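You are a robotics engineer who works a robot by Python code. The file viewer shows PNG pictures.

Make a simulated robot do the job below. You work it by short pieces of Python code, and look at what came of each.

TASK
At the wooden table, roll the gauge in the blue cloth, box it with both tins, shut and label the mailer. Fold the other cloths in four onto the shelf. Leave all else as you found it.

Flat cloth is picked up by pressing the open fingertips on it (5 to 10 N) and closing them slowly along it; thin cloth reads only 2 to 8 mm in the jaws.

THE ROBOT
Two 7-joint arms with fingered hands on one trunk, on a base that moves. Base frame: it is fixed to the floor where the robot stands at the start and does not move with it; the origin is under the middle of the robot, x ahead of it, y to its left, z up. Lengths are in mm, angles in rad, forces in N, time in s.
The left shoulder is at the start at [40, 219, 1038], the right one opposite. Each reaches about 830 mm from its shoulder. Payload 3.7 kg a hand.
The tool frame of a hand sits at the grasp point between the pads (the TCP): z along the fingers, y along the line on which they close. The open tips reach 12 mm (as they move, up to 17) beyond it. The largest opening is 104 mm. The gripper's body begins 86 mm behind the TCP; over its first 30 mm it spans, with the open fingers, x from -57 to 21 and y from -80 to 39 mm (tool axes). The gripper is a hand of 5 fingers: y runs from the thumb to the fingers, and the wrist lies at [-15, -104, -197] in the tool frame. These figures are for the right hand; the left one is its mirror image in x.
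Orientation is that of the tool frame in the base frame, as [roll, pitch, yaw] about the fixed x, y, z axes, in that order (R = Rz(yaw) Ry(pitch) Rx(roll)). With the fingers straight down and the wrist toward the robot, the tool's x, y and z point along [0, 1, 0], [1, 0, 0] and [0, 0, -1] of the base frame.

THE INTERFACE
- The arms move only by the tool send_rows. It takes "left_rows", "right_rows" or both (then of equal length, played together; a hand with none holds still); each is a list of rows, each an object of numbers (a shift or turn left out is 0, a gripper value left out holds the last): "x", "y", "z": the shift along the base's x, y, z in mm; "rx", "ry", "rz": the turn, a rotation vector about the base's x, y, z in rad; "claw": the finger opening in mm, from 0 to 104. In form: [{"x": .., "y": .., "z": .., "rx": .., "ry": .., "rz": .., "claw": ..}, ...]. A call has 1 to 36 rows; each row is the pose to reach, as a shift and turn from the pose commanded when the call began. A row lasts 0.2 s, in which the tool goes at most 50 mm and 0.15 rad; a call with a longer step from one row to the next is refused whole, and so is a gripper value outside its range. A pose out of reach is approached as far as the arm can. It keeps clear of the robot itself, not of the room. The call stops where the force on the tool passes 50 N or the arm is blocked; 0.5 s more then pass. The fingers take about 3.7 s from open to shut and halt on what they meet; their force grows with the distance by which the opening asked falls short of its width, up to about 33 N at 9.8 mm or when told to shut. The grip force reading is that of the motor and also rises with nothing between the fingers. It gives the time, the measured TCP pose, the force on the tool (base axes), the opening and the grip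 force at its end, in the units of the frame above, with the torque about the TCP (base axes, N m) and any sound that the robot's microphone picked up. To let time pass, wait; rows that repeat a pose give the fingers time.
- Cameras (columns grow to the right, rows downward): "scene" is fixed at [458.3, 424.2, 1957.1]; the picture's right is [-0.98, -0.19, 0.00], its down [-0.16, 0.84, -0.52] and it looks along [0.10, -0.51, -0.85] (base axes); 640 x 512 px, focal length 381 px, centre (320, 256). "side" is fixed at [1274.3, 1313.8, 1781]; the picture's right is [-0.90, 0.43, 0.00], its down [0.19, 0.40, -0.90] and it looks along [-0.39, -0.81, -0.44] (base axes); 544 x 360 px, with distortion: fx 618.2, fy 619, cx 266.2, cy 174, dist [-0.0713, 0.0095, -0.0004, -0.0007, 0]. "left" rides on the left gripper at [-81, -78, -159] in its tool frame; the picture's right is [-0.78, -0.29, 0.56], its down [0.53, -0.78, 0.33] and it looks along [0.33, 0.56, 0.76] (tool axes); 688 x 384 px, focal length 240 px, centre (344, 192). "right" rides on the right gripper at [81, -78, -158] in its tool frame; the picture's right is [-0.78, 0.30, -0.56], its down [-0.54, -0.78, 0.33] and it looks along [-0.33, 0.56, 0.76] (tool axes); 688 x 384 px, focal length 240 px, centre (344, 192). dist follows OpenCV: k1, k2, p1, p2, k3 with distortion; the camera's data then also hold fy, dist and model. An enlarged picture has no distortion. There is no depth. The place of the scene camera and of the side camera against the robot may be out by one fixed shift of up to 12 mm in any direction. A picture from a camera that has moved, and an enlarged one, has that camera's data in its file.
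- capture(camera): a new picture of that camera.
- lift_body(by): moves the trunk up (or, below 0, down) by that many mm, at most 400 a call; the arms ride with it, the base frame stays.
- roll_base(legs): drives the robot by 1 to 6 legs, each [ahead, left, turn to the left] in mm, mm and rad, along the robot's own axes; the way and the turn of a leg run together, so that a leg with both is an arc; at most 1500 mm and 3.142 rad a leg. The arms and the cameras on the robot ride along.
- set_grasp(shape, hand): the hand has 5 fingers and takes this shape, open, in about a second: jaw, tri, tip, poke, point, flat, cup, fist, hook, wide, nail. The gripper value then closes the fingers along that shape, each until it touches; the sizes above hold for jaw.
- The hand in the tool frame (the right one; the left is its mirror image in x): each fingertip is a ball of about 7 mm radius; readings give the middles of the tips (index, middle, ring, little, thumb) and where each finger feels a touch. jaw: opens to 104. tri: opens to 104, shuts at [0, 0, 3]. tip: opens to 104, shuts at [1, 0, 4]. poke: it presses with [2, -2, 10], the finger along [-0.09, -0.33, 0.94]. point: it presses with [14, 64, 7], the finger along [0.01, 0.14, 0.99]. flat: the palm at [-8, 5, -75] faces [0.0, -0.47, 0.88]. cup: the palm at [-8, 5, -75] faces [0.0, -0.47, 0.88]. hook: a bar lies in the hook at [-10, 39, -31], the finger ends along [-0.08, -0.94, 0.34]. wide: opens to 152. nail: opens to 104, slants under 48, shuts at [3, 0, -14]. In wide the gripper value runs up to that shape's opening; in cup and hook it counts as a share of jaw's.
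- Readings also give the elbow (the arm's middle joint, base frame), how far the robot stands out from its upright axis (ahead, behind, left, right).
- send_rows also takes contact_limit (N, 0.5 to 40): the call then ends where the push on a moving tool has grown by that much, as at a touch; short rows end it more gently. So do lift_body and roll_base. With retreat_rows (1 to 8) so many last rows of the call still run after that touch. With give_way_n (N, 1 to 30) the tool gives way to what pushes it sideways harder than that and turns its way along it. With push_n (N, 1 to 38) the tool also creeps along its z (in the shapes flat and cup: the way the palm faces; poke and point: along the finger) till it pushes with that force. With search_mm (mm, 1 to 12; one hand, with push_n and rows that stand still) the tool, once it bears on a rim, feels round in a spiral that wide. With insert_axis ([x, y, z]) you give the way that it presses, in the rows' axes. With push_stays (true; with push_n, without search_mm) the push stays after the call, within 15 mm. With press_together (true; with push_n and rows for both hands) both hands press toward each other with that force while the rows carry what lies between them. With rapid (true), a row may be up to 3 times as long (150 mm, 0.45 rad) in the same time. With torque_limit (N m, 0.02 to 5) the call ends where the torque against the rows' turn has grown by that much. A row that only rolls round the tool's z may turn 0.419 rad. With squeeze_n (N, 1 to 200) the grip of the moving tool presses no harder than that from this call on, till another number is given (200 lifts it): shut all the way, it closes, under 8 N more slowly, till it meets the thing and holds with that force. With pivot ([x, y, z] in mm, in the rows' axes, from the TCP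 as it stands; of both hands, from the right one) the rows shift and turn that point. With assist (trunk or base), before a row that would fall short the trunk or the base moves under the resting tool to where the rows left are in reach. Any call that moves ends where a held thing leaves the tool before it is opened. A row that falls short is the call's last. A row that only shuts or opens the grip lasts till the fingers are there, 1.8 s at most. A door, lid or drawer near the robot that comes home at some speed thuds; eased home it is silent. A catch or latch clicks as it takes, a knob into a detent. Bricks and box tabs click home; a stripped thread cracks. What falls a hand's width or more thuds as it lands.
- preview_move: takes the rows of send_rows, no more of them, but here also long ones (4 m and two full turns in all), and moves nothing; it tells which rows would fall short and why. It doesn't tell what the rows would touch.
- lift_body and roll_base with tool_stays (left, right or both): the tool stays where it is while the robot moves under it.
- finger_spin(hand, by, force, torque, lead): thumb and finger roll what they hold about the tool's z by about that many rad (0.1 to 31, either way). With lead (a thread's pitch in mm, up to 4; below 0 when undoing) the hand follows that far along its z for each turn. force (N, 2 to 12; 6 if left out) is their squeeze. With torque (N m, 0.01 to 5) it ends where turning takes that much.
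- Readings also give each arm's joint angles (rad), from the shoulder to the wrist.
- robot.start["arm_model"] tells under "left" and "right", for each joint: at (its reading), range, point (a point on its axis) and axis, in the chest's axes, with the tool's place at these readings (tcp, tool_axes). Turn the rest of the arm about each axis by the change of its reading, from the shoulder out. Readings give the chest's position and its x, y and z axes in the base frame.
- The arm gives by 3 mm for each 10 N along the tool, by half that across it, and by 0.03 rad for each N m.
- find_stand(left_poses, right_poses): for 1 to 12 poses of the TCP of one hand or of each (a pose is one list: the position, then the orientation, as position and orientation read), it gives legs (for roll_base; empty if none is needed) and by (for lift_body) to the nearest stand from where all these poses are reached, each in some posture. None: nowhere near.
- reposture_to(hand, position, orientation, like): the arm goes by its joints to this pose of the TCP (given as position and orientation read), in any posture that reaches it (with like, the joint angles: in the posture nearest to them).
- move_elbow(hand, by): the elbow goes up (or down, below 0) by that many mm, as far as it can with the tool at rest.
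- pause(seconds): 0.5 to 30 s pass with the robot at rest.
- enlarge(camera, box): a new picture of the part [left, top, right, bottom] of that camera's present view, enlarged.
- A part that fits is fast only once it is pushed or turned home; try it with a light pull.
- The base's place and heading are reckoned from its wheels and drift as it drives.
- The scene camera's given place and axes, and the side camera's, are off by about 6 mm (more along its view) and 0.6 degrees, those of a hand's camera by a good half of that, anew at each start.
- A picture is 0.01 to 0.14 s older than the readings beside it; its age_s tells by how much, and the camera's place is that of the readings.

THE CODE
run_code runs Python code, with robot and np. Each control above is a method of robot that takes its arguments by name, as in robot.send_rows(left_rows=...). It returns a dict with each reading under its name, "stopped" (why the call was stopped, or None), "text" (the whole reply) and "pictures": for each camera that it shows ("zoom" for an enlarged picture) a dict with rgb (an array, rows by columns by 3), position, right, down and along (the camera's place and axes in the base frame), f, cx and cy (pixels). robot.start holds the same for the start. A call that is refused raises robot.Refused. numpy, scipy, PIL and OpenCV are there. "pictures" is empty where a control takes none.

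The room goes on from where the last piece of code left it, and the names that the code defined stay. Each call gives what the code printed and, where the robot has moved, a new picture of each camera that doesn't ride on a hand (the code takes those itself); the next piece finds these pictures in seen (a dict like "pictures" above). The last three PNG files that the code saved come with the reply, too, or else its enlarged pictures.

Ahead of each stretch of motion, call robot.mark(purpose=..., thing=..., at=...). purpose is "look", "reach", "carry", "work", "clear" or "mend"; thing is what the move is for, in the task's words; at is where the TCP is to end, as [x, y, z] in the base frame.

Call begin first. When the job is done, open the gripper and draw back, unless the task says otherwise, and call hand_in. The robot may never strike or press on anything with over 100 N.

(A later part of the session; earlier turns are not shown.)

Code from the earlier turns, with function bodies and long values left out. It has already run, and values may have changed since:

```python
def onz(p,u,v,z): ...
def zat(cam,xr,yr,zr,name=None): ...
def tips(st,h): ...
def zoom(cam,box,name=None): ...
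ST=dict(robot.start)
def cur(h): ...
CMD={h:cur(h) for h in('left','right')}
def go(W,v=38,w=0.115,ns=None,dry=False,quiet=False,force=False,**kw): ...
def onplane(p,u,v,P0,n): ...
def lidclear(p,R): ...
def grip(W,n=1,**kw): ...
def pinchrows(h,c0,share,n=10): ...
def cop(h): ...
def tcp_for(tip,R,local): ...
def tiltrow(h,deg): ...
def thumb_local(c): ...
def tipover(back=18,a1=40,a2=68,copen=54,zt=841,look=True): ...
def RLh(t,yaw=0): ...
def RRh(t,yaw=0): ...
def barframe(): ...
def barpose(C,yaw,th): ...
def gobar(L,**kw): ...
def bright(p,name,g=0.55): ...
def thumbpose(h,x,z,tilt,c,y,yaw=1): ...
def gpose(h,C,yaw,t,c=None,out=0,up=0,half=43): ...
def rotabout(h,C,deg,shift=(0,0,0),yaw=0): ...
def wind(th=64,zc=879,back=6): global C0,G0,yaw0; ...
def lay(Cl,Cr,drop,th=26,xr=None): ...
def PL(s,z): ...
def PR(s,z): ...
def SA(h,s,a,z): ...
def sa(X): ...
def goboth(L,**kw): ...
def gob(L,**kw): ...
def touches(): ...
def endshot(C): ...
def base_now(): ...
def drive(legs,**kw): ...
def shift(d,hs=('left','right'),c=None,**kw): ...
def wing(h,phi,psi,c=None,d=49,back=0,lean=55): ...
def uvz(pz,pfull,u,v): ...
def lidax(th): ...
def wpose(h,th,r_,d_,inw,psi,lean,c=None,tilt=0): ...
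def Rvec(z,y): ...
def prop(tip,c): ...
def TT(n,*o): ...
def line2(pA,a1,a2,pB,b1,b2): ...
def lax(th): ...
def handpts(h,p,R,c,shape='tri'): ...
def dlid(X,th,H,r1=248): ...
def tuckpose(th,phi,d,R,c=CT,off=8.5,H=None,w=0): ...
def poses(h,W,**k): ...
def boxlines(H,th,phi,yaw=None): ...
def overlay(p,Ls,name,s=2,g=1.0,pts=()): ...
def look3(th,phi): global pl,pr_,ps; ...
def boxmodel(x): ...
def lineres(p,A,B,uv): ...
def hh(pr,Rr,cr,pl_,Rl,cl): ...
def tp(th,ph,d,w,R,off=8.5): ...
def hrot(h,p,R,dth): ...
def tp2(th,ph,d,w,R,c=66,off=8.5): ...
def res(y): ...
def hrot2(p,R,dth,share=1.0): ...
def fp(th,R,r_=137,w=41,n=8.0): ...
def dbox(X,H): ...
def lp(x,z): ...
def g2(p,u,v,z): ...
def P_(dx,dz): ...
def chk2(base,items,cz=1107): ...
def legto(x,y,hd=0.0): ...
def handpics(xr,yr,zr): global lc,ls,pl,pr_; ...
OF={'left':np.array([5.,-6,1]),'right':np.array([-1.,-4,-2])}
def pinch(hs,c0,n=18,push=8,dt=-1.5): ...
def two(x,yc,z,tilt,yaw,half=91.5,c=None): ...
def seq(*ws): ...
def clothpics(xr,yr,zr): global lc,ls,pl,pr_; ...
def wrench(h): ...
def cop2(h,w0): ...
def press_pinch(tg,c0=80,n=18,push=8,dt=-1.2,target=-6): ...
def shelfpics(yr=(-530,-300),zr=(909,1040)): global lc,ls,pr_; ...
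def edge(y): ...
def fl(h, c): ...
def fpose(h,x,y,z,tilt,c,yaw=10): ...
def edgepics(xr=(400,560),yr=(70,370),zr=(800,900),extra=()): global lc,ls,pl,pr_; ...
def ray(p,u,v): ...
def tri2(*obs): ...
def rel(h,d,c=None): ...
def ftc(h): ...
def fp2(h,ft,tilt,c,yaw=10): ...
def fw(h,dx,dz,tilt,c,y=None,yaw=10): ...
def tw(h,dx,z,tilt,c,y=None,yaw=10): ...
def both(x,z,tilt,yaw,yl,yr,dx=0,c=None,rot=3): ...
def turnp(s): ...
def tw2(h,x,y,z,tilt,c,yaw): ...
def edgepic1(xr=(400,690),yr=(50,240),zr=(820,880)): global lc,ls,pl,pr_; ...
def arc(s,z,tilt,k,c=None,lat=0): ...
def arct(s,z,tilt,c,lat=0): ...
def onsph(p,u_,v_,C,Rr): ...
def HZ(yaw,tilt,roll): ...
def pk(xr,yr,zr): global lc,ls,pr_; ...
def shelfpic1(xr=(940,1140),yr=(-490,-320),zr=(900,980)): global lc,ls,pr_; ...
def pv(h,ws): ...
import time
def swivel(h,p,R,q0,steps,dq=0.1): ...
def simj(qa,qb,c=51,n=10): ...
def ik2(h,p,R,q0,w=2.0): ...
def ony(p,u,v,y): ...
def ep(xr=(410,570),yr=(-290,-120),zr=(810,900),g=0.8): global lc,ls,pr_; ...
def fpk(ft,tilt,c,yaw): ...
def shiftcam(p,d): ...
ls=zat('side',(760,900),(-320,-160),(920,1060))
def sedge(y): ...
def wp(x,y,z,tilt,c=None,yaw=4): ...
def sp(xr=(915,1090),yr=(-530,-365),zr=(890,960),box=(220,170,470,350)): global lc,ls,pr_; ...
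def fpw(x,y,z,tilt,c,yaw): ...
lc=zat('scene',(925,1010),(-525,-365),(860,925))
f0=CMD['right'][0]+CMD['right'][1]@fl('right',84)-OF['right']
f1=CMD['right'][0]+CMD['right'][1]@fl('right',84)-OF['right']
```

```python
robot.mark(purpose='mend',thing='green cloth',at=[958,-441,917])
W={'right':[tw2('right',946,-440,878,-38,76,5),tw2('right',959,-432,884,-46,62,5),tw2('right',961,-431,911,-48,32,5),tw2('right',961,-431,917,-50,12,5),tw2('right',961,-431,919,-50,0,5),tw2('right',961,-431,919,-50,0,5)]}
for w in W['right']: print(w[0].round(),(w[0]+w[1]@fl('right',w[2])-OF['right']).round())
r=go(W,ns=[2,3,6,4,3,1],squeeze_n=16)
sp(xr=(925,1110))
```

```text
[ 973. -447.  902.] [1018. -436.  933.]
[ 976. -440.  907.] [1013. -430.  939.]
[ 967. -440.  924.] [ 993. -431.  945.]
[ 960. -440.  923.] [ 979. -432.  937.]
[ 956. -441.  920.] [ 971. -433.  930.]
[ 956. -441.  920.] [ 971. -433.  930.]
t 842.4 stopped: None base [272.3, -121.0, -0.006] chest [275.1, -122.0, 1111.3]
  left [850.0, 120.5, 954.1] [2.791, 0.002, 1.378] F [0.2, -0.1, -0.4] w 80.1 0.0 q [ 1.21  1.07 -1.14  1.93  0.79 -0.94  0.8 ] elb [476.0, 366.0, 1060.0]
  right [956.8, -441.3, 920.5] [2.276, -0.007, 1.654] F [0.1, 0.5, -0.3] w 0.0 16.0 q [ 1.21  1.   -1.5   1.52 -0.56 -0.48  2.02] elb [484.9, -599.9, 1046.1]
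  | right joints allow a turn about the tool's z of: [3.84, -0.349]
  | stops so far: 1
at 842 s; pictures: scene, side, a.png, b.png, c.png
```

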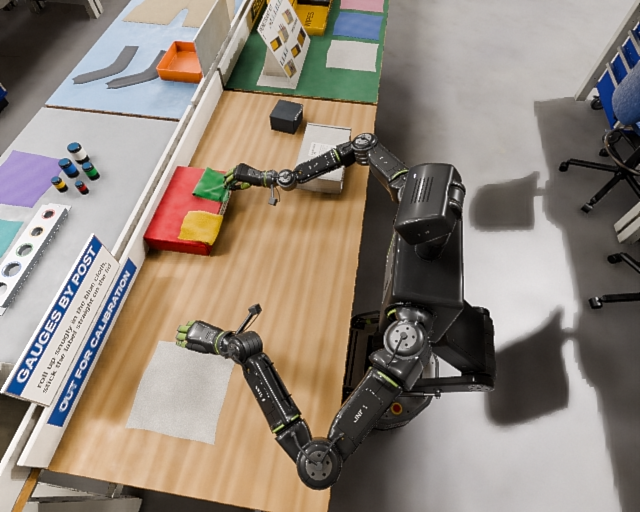

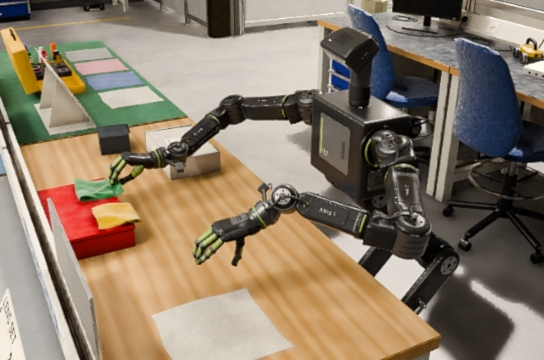

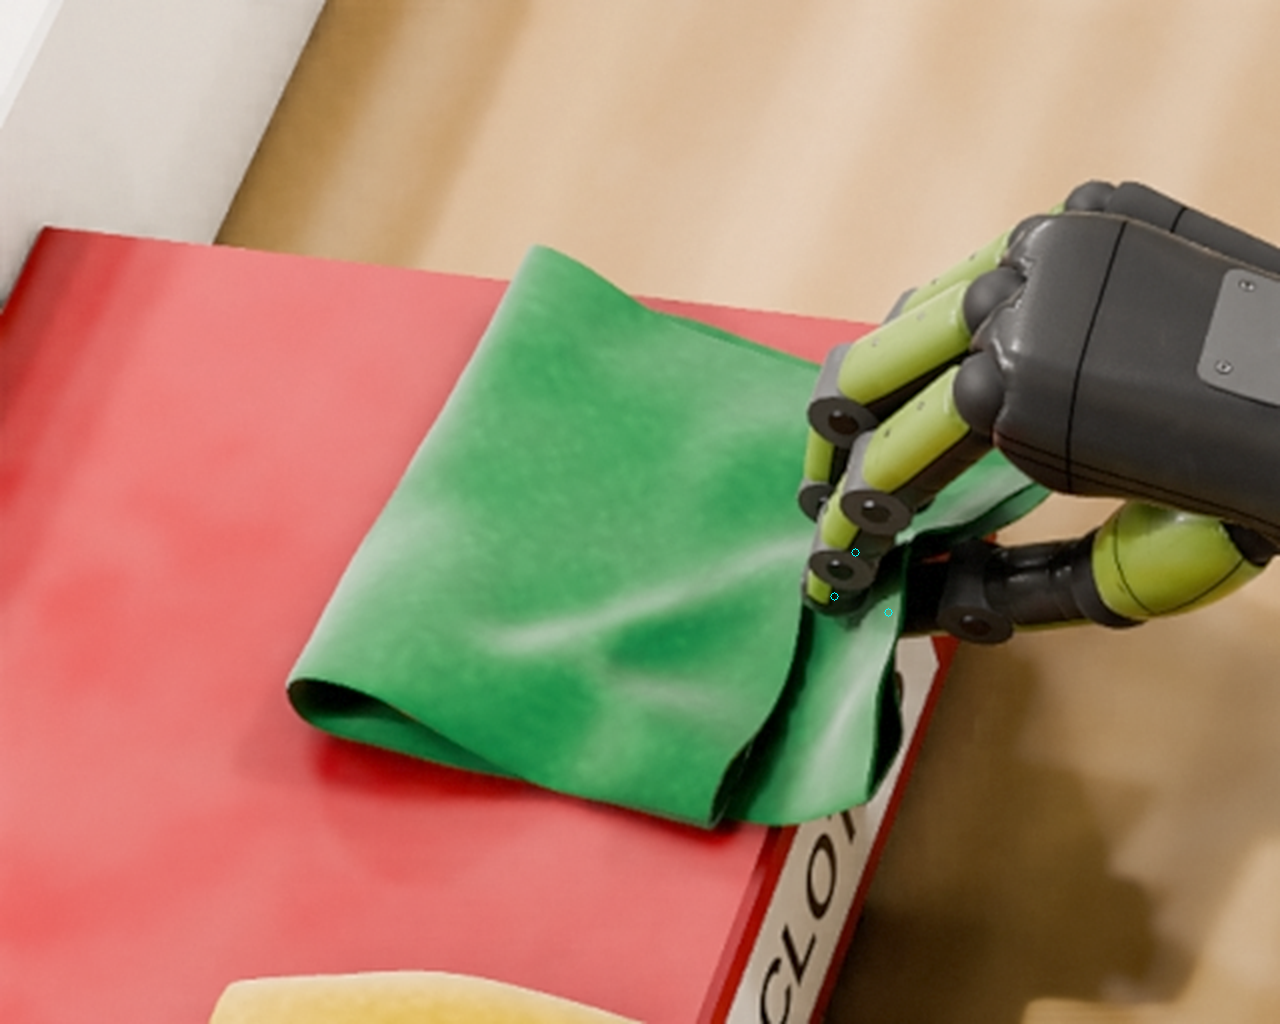

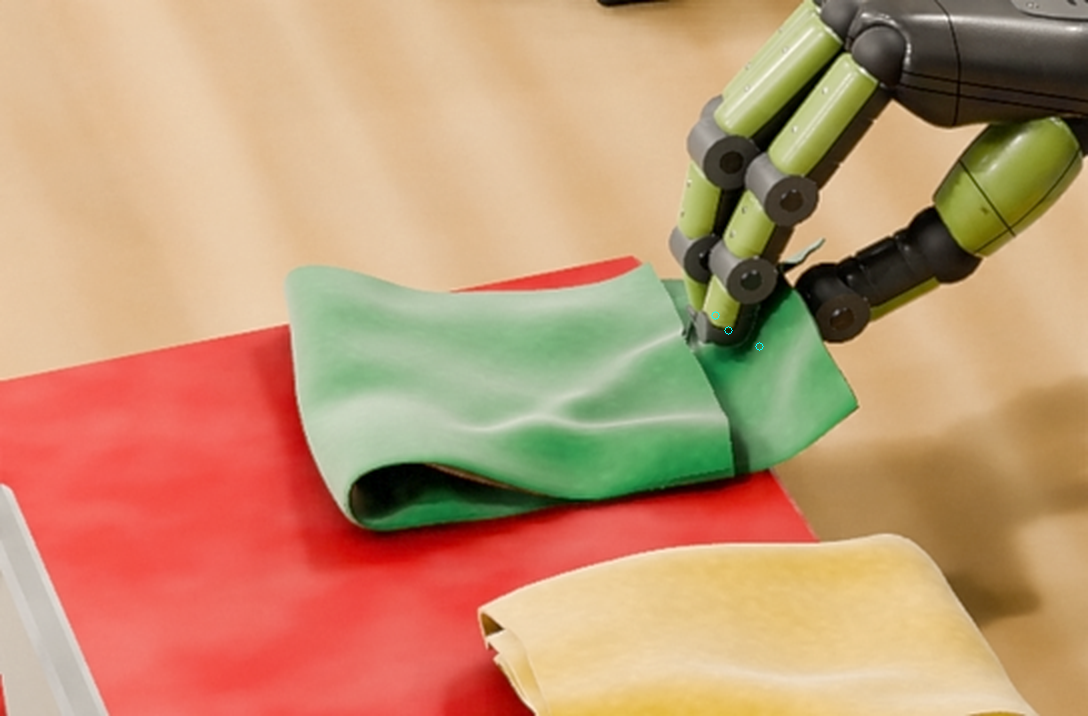

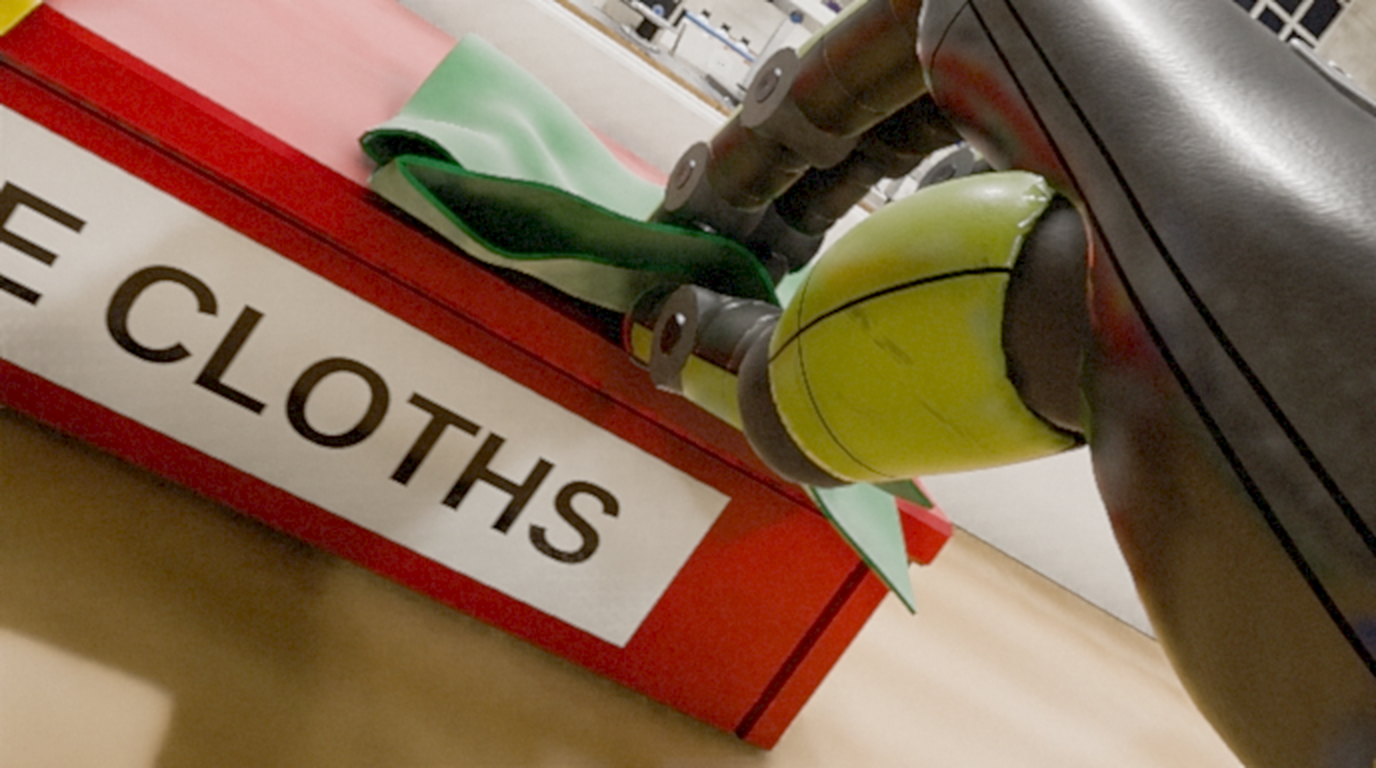

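```python
robot.mark(purpose='mend',thing='green cloth',at=[962,-445,1150])
r=go({'right':[wp(975,-432,975,-44,None,5),wp(1000,-434,1060,-32,None,5),wp(970,-436,1158,-20,None,4)]},v=[18,26,26])
time.sleep(1.0)
pk((900,1060),(-520,-350),(900,1170))
```

```text
t 845.2 stopped: None base [272.3, -121.0, -0.006] chest [275.4, -121.8, 1110.9]
  left [850.1, 120.7, 953.9] [2.791, 0.002, 1.378] F [0.2, 0.0, -0.4] w 80.1 0.1 q [ 1.21  1.07 -1.14  1.93  0.8  -0.95  0.8 ] elb [476.0, 366.0, 1060.0]
  right [963.3, -446.6, 1152.1] [2.803, -0.002, 1.636] F [-0.5, 1.1, -0.3] w 0.0 15.9 q [ 2.24  0.7  -2.14  1.11  1.79 -0.74  0.32] elb [514.8, -536.0, 1259.0]
  | right joints allow a turn about the tool's z of: [1.571, -0.698]
  | stops so far: 1
at 847 s; pictures: scene, side, a.png, b.png, c.png
```

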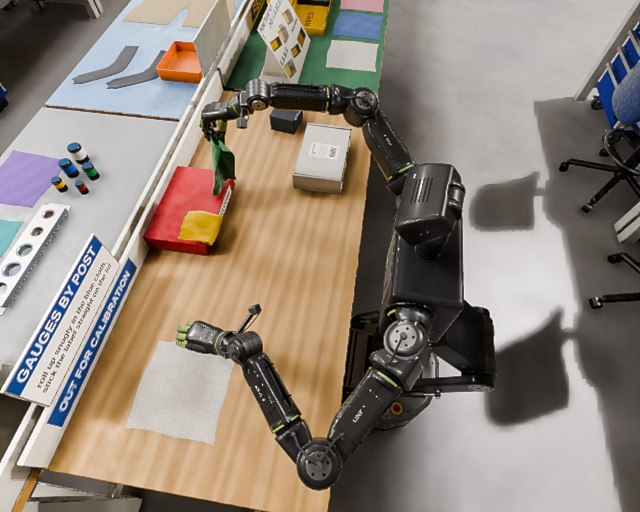

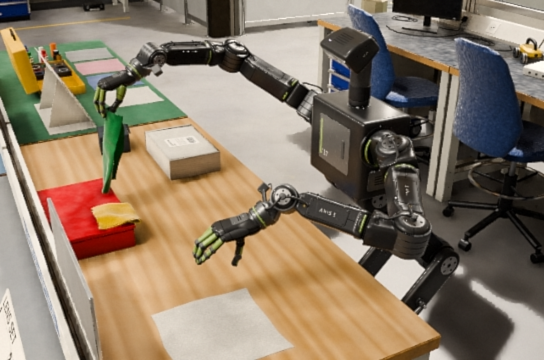

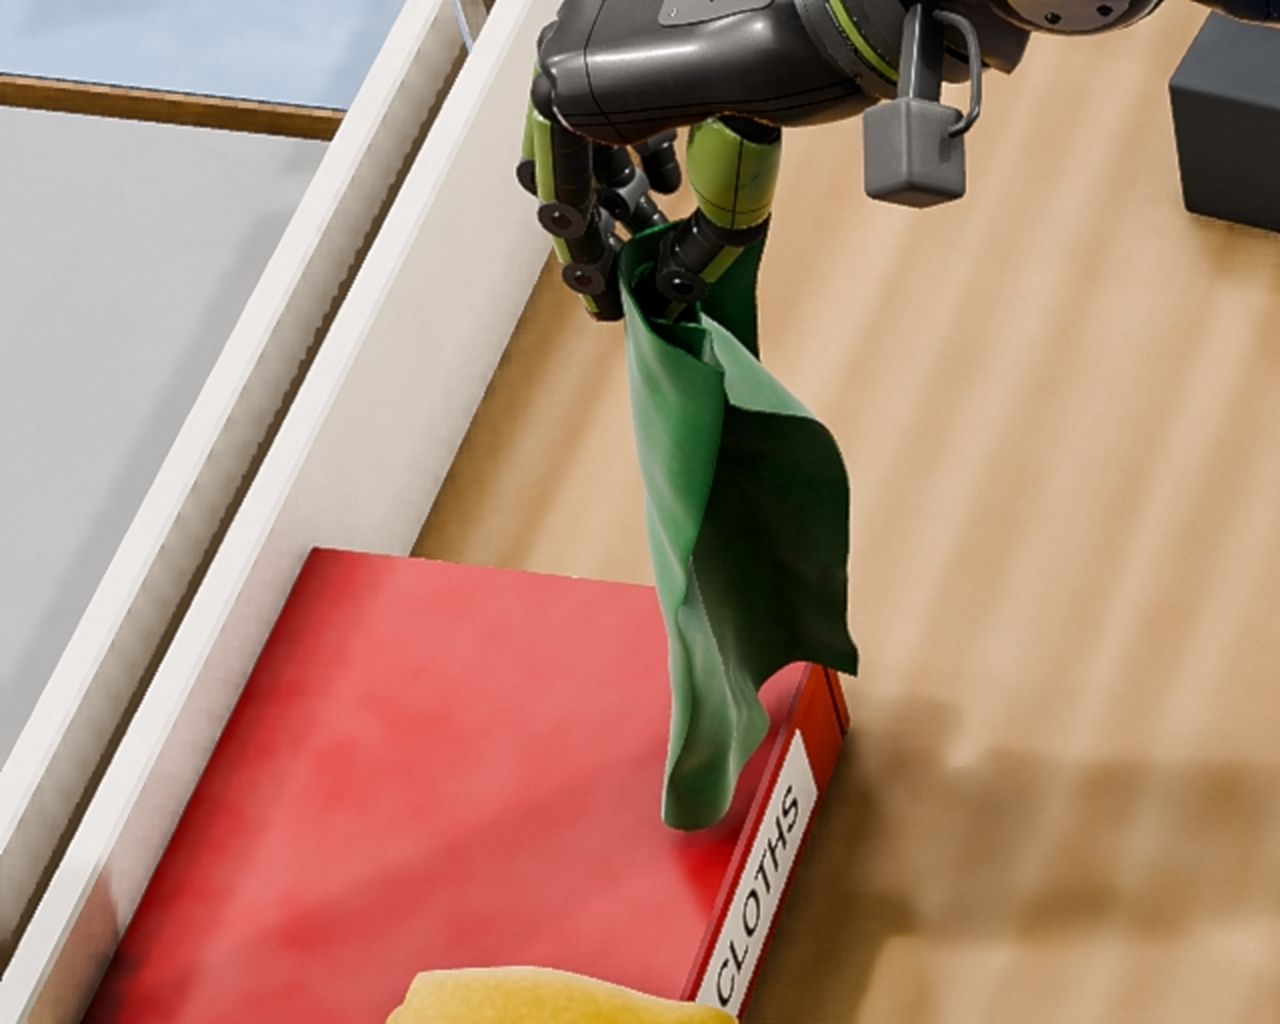

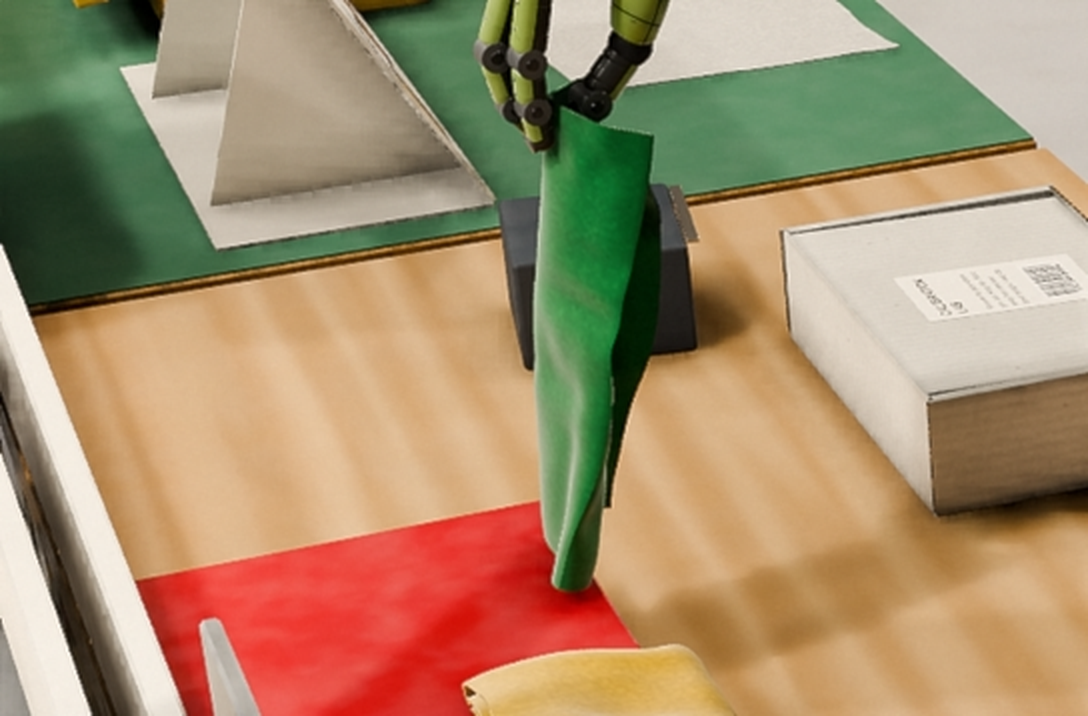

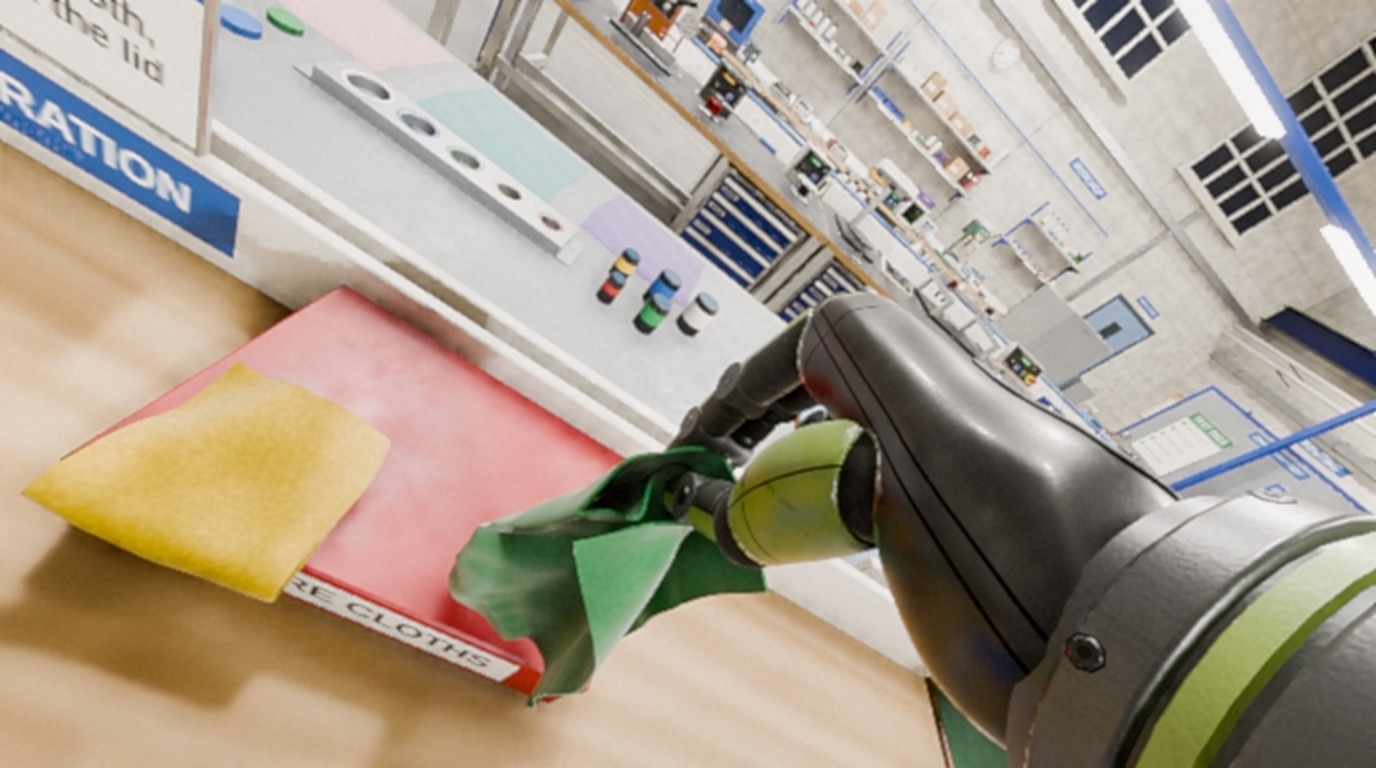

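```python
for nm,a,b in[('f1 end far',(663,820),(553,583)),('f1 end near',(727,815),(592,583)),('hem end',(857,675),(608,506)),('top f1 corner',(722,372),(653,135))]:
    X,e=tri2((lc,*a),(ls,*b));print(nm,X.round(),e)
print(cur('right')[0]-OF['right'])
X,e=tri2((lc,605,305),(ls,540,137));print('index',X.round(1),e,(tips(ST,'right')[0]-X).round(1))
lc=zat('scene',(920,1010),(-510,-380),(905,1000));overlay(lc,[],'a.png',g=0.55)
ls=zat('side',(920,1010),(-510,-380),(905,1000));overlay(ls,[],'b.png',g=0.6)
pr_=zoom('right',[210,205,410,365]);overlay(pr_,[],'c.png',g=0.55)
```

```text
f1 end far [ 999. -391.  925.] [0.7, 0.7]
f1 end near [ 978. -404.  916.] [1.1, 1.1]
hem end [ 951. -482.  920.] [0.2, 0.2]
top f1 corner [ 924. -396. 1157.] [0.1, 0.1]
[ 970.8 -436.6 1158.6]
index [ 974.1 -421.5 1155.1] [0.5, 0.5] [ -4.1 -19.8  -4.3]
at 849 s; pictures: a.png, b.png, c.png
```

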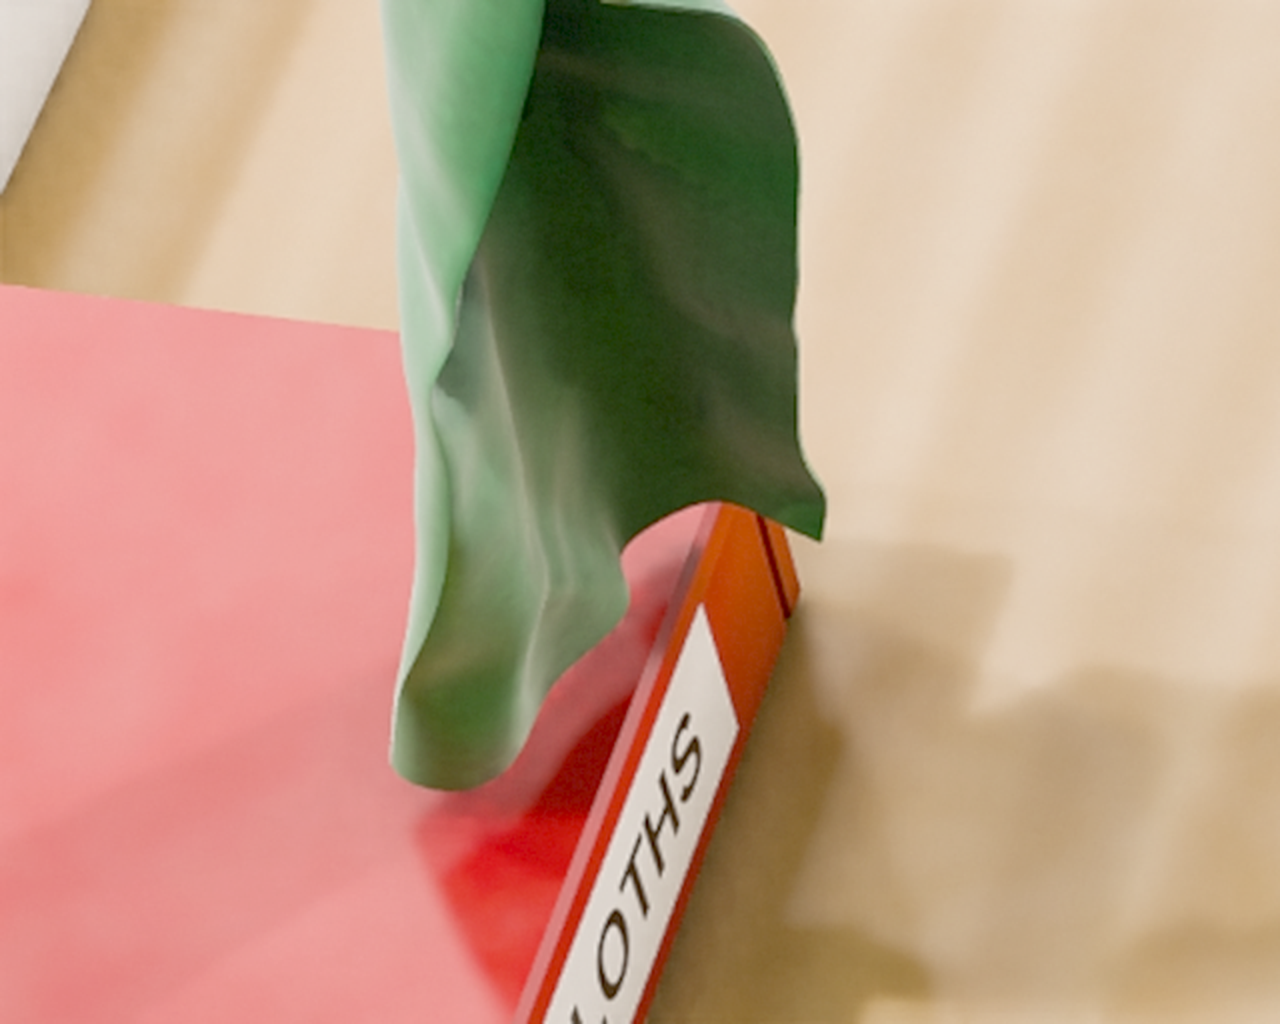

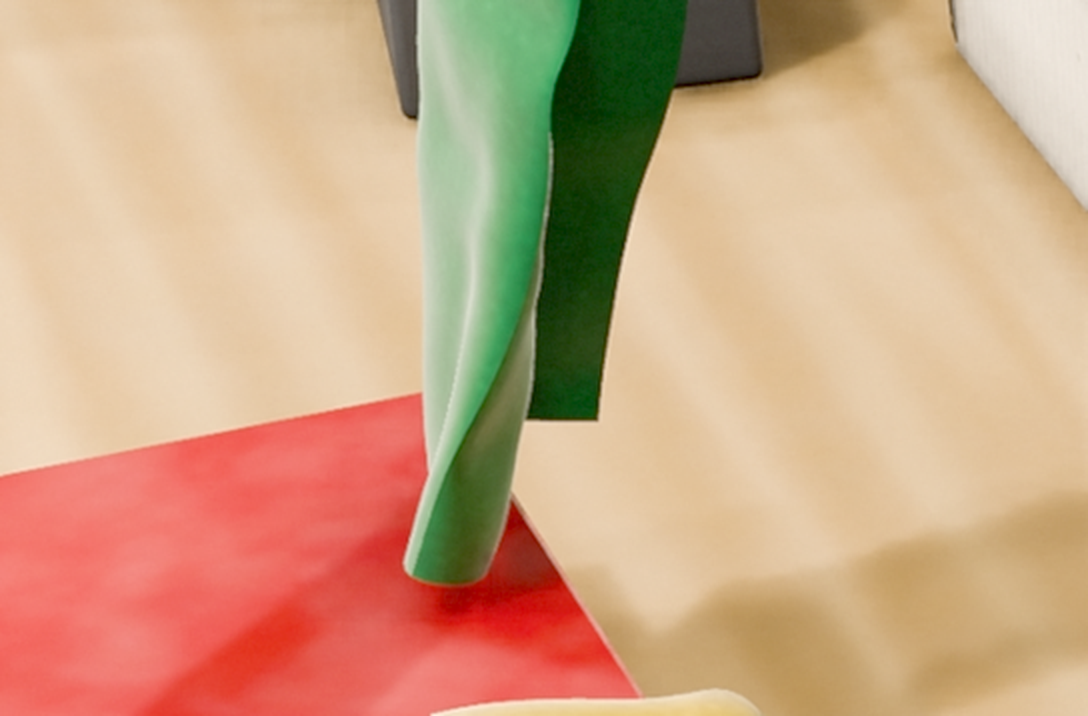

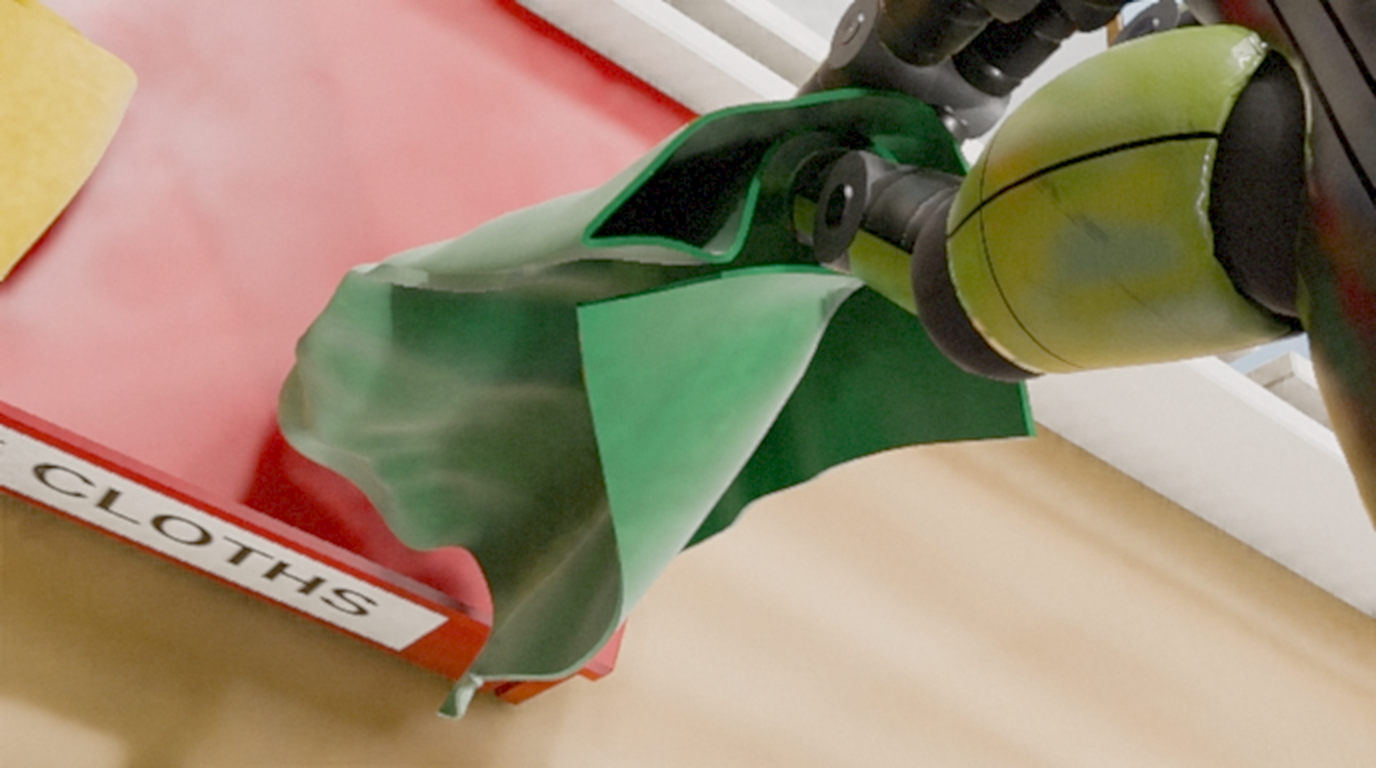

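```python
robot.mark(purpose='work',thing='green cloth',at=[1058,-448,1030])
r=go({'right':[wp(934,-438,1152,-20),wp(932,-438,1116,-20),wp(985,-438,1106,-22),wp(1030,-438,1078,-25),wp(1066,-438,1036,-28)]},v=[16,14,18,18,16])
time.sleep(0.6)
pk((930,1110),(-520,-360),(880,1060))
```

```text
t 852.3 stopped: None base [272.3, -121.0, -0.006] chest [275.7, -121.7, 1111.4]
  left [849.8, 120.8, 954.1] [2.791, 0.002, 1.378] F [0.2, -0.1, -0.4] w 80.1 0.0 q [ 1.21  1.08 -1.14  1.94  0.79 -0.95  0.8 ] elb [476.0, 366.1, 1060.8]
  right [1059.6, -448.6, 1028.8] [2.658, -0.001, 1.633] F [-0.7, 0.9, -0.4] w 0.0 15.8 q [ 1.8   0.57 -1.99  0.77  1.71 -0.39  0.22] elb [582.0, -498.7, 1167.0]
  | right joints allow a turn about the tool's z of: [0.0, 0.0]
  | stops so far: 1
at 853 s; pictures: scene, side, a.png, b.png, c.png
```

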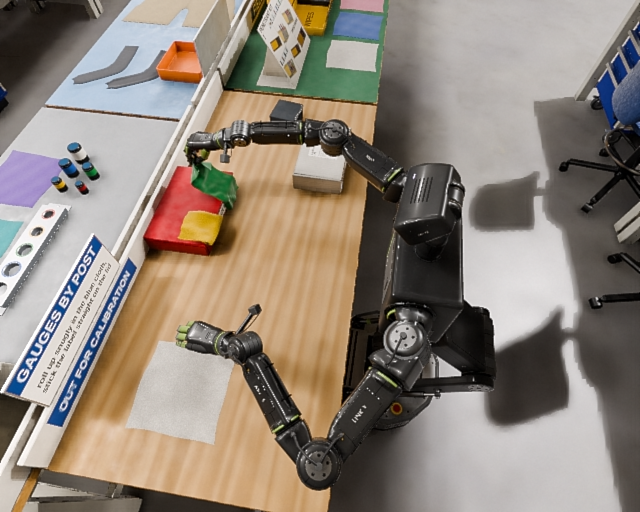

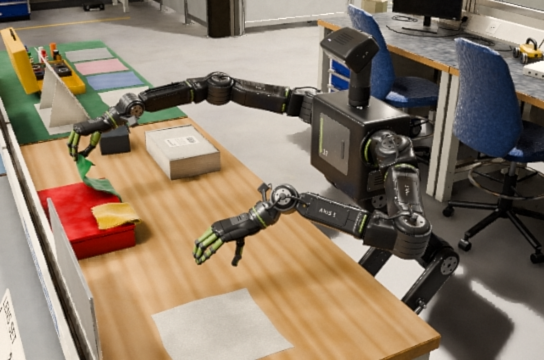

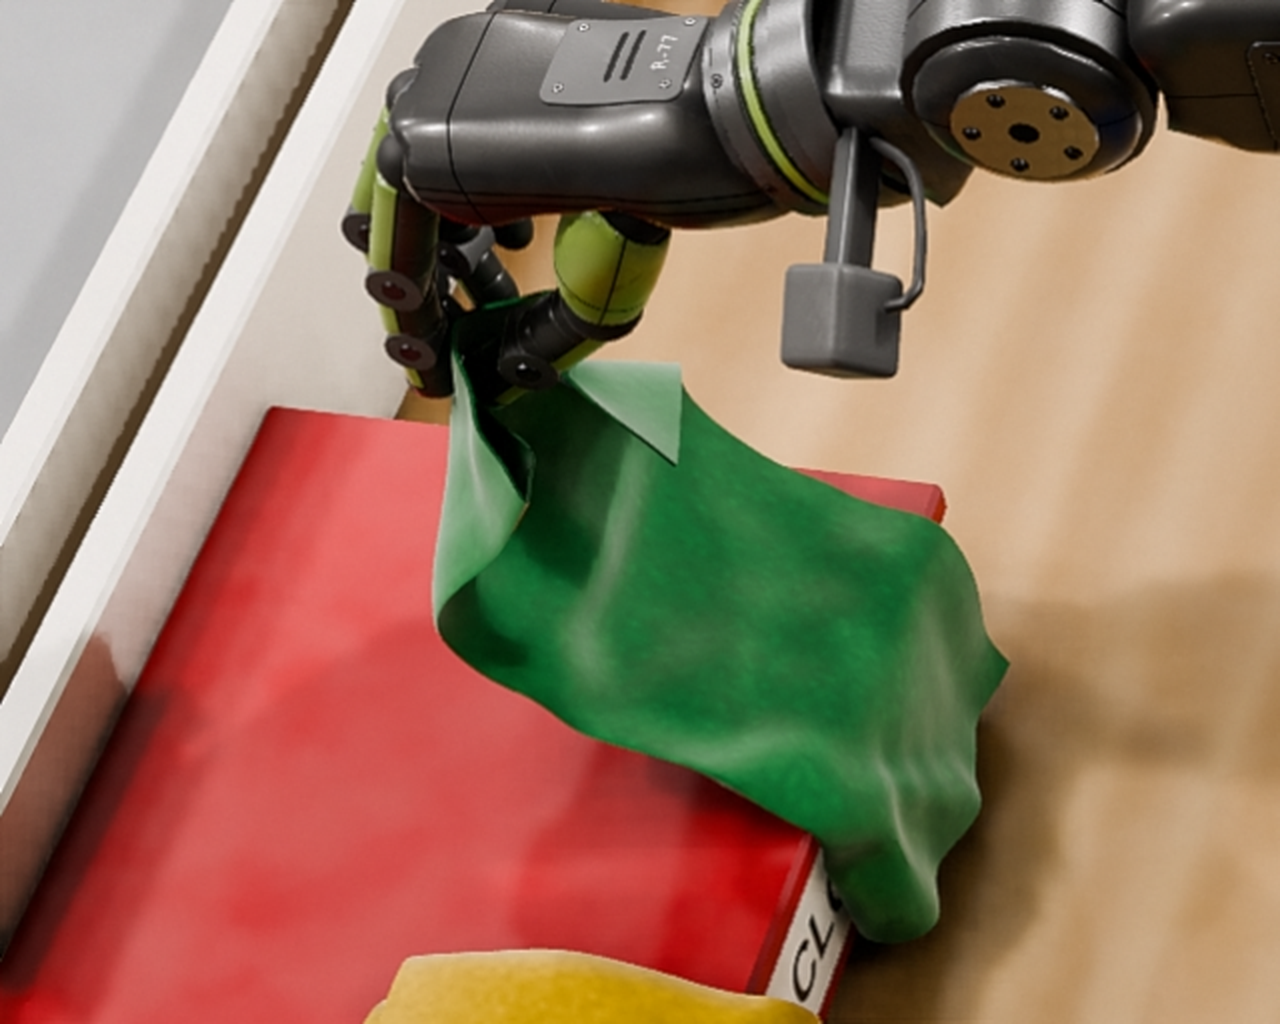

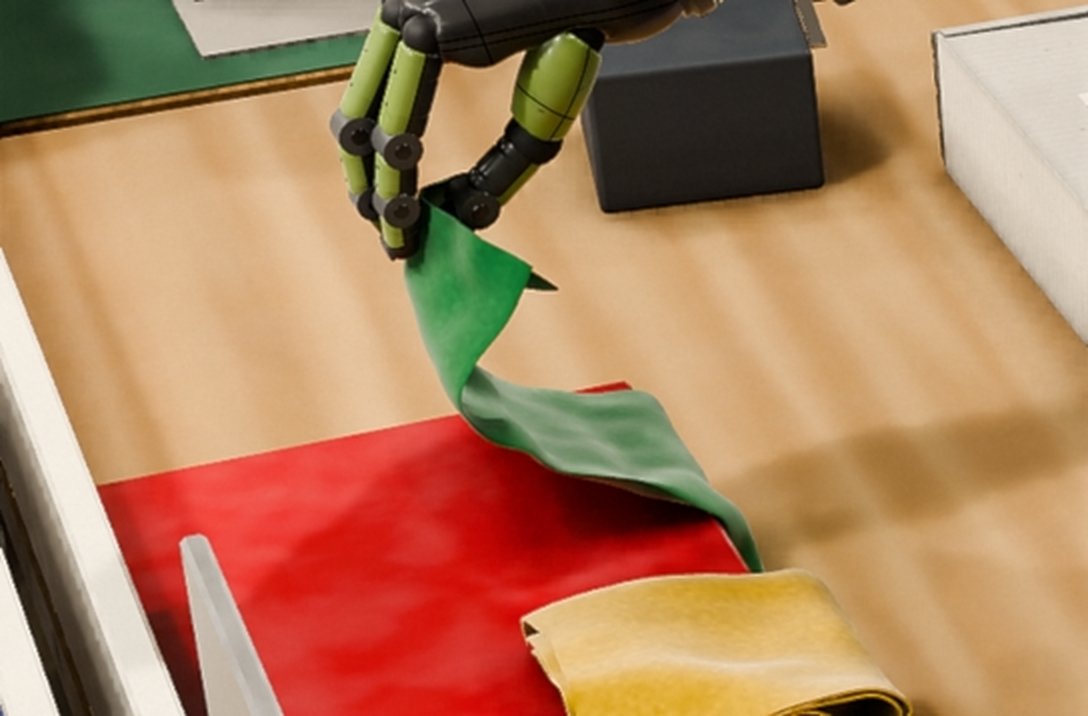

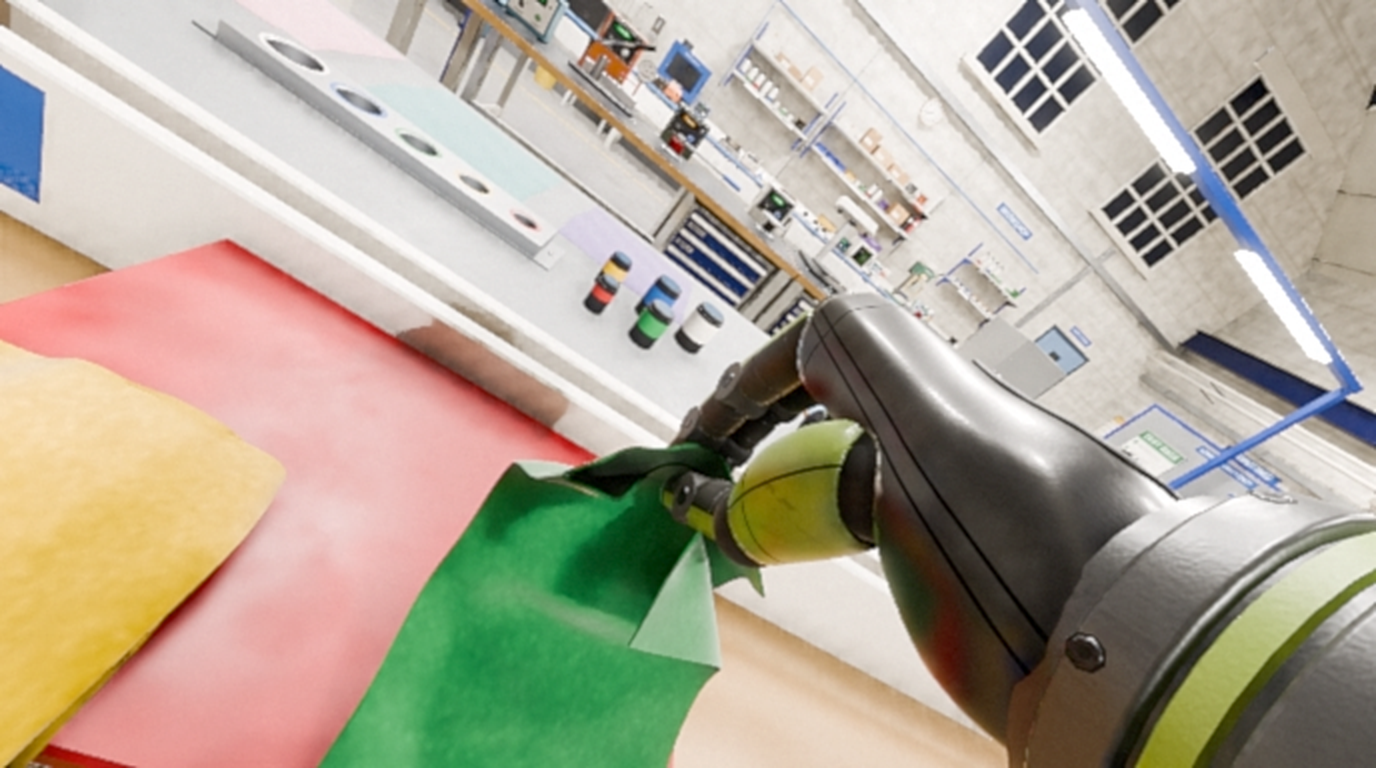

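```python
r=go({'right':[wp(1074,-438,1072,-30),wp(1082,-438,1052,-33),wp(1080,-438,1026,-34)]},v=[12,10,12])
time.sleep(0.6)
pk((930,1110),(-520,-360),(880,1060))
```

```text
t 855.2 stopped: None base [272.3, -121.0, -0.006] chest [275.8, -121.7, 1111.4]
  left [850.0, 120.9, 954.0] [2.791, 0.002, 1.378] F [0.3, 0.0, -0.5] w 80.1 0.0 q [ 1.21  1.08 -1.14  1.94  0.79 -0.95  0.8 ] elb [476.0, 366.1, 1060.8]
  right [1073.7, -448.8, 1018.9] [2.557, -0.002, 1.637] F [-0.2, 0.9, -0.3] w 0.0 15.8 q [ 1.77  0.56 -2.05  0.76  1.68 -0.22  0.3 ] elb [585.1, -496.1, 1158.1]
  | right joints allow a turn about the tool's z of: [0.0, 0.0]
  | stops so far: 1
at 855 s; pictures: scene, side, a.png, b.png, c.png
```

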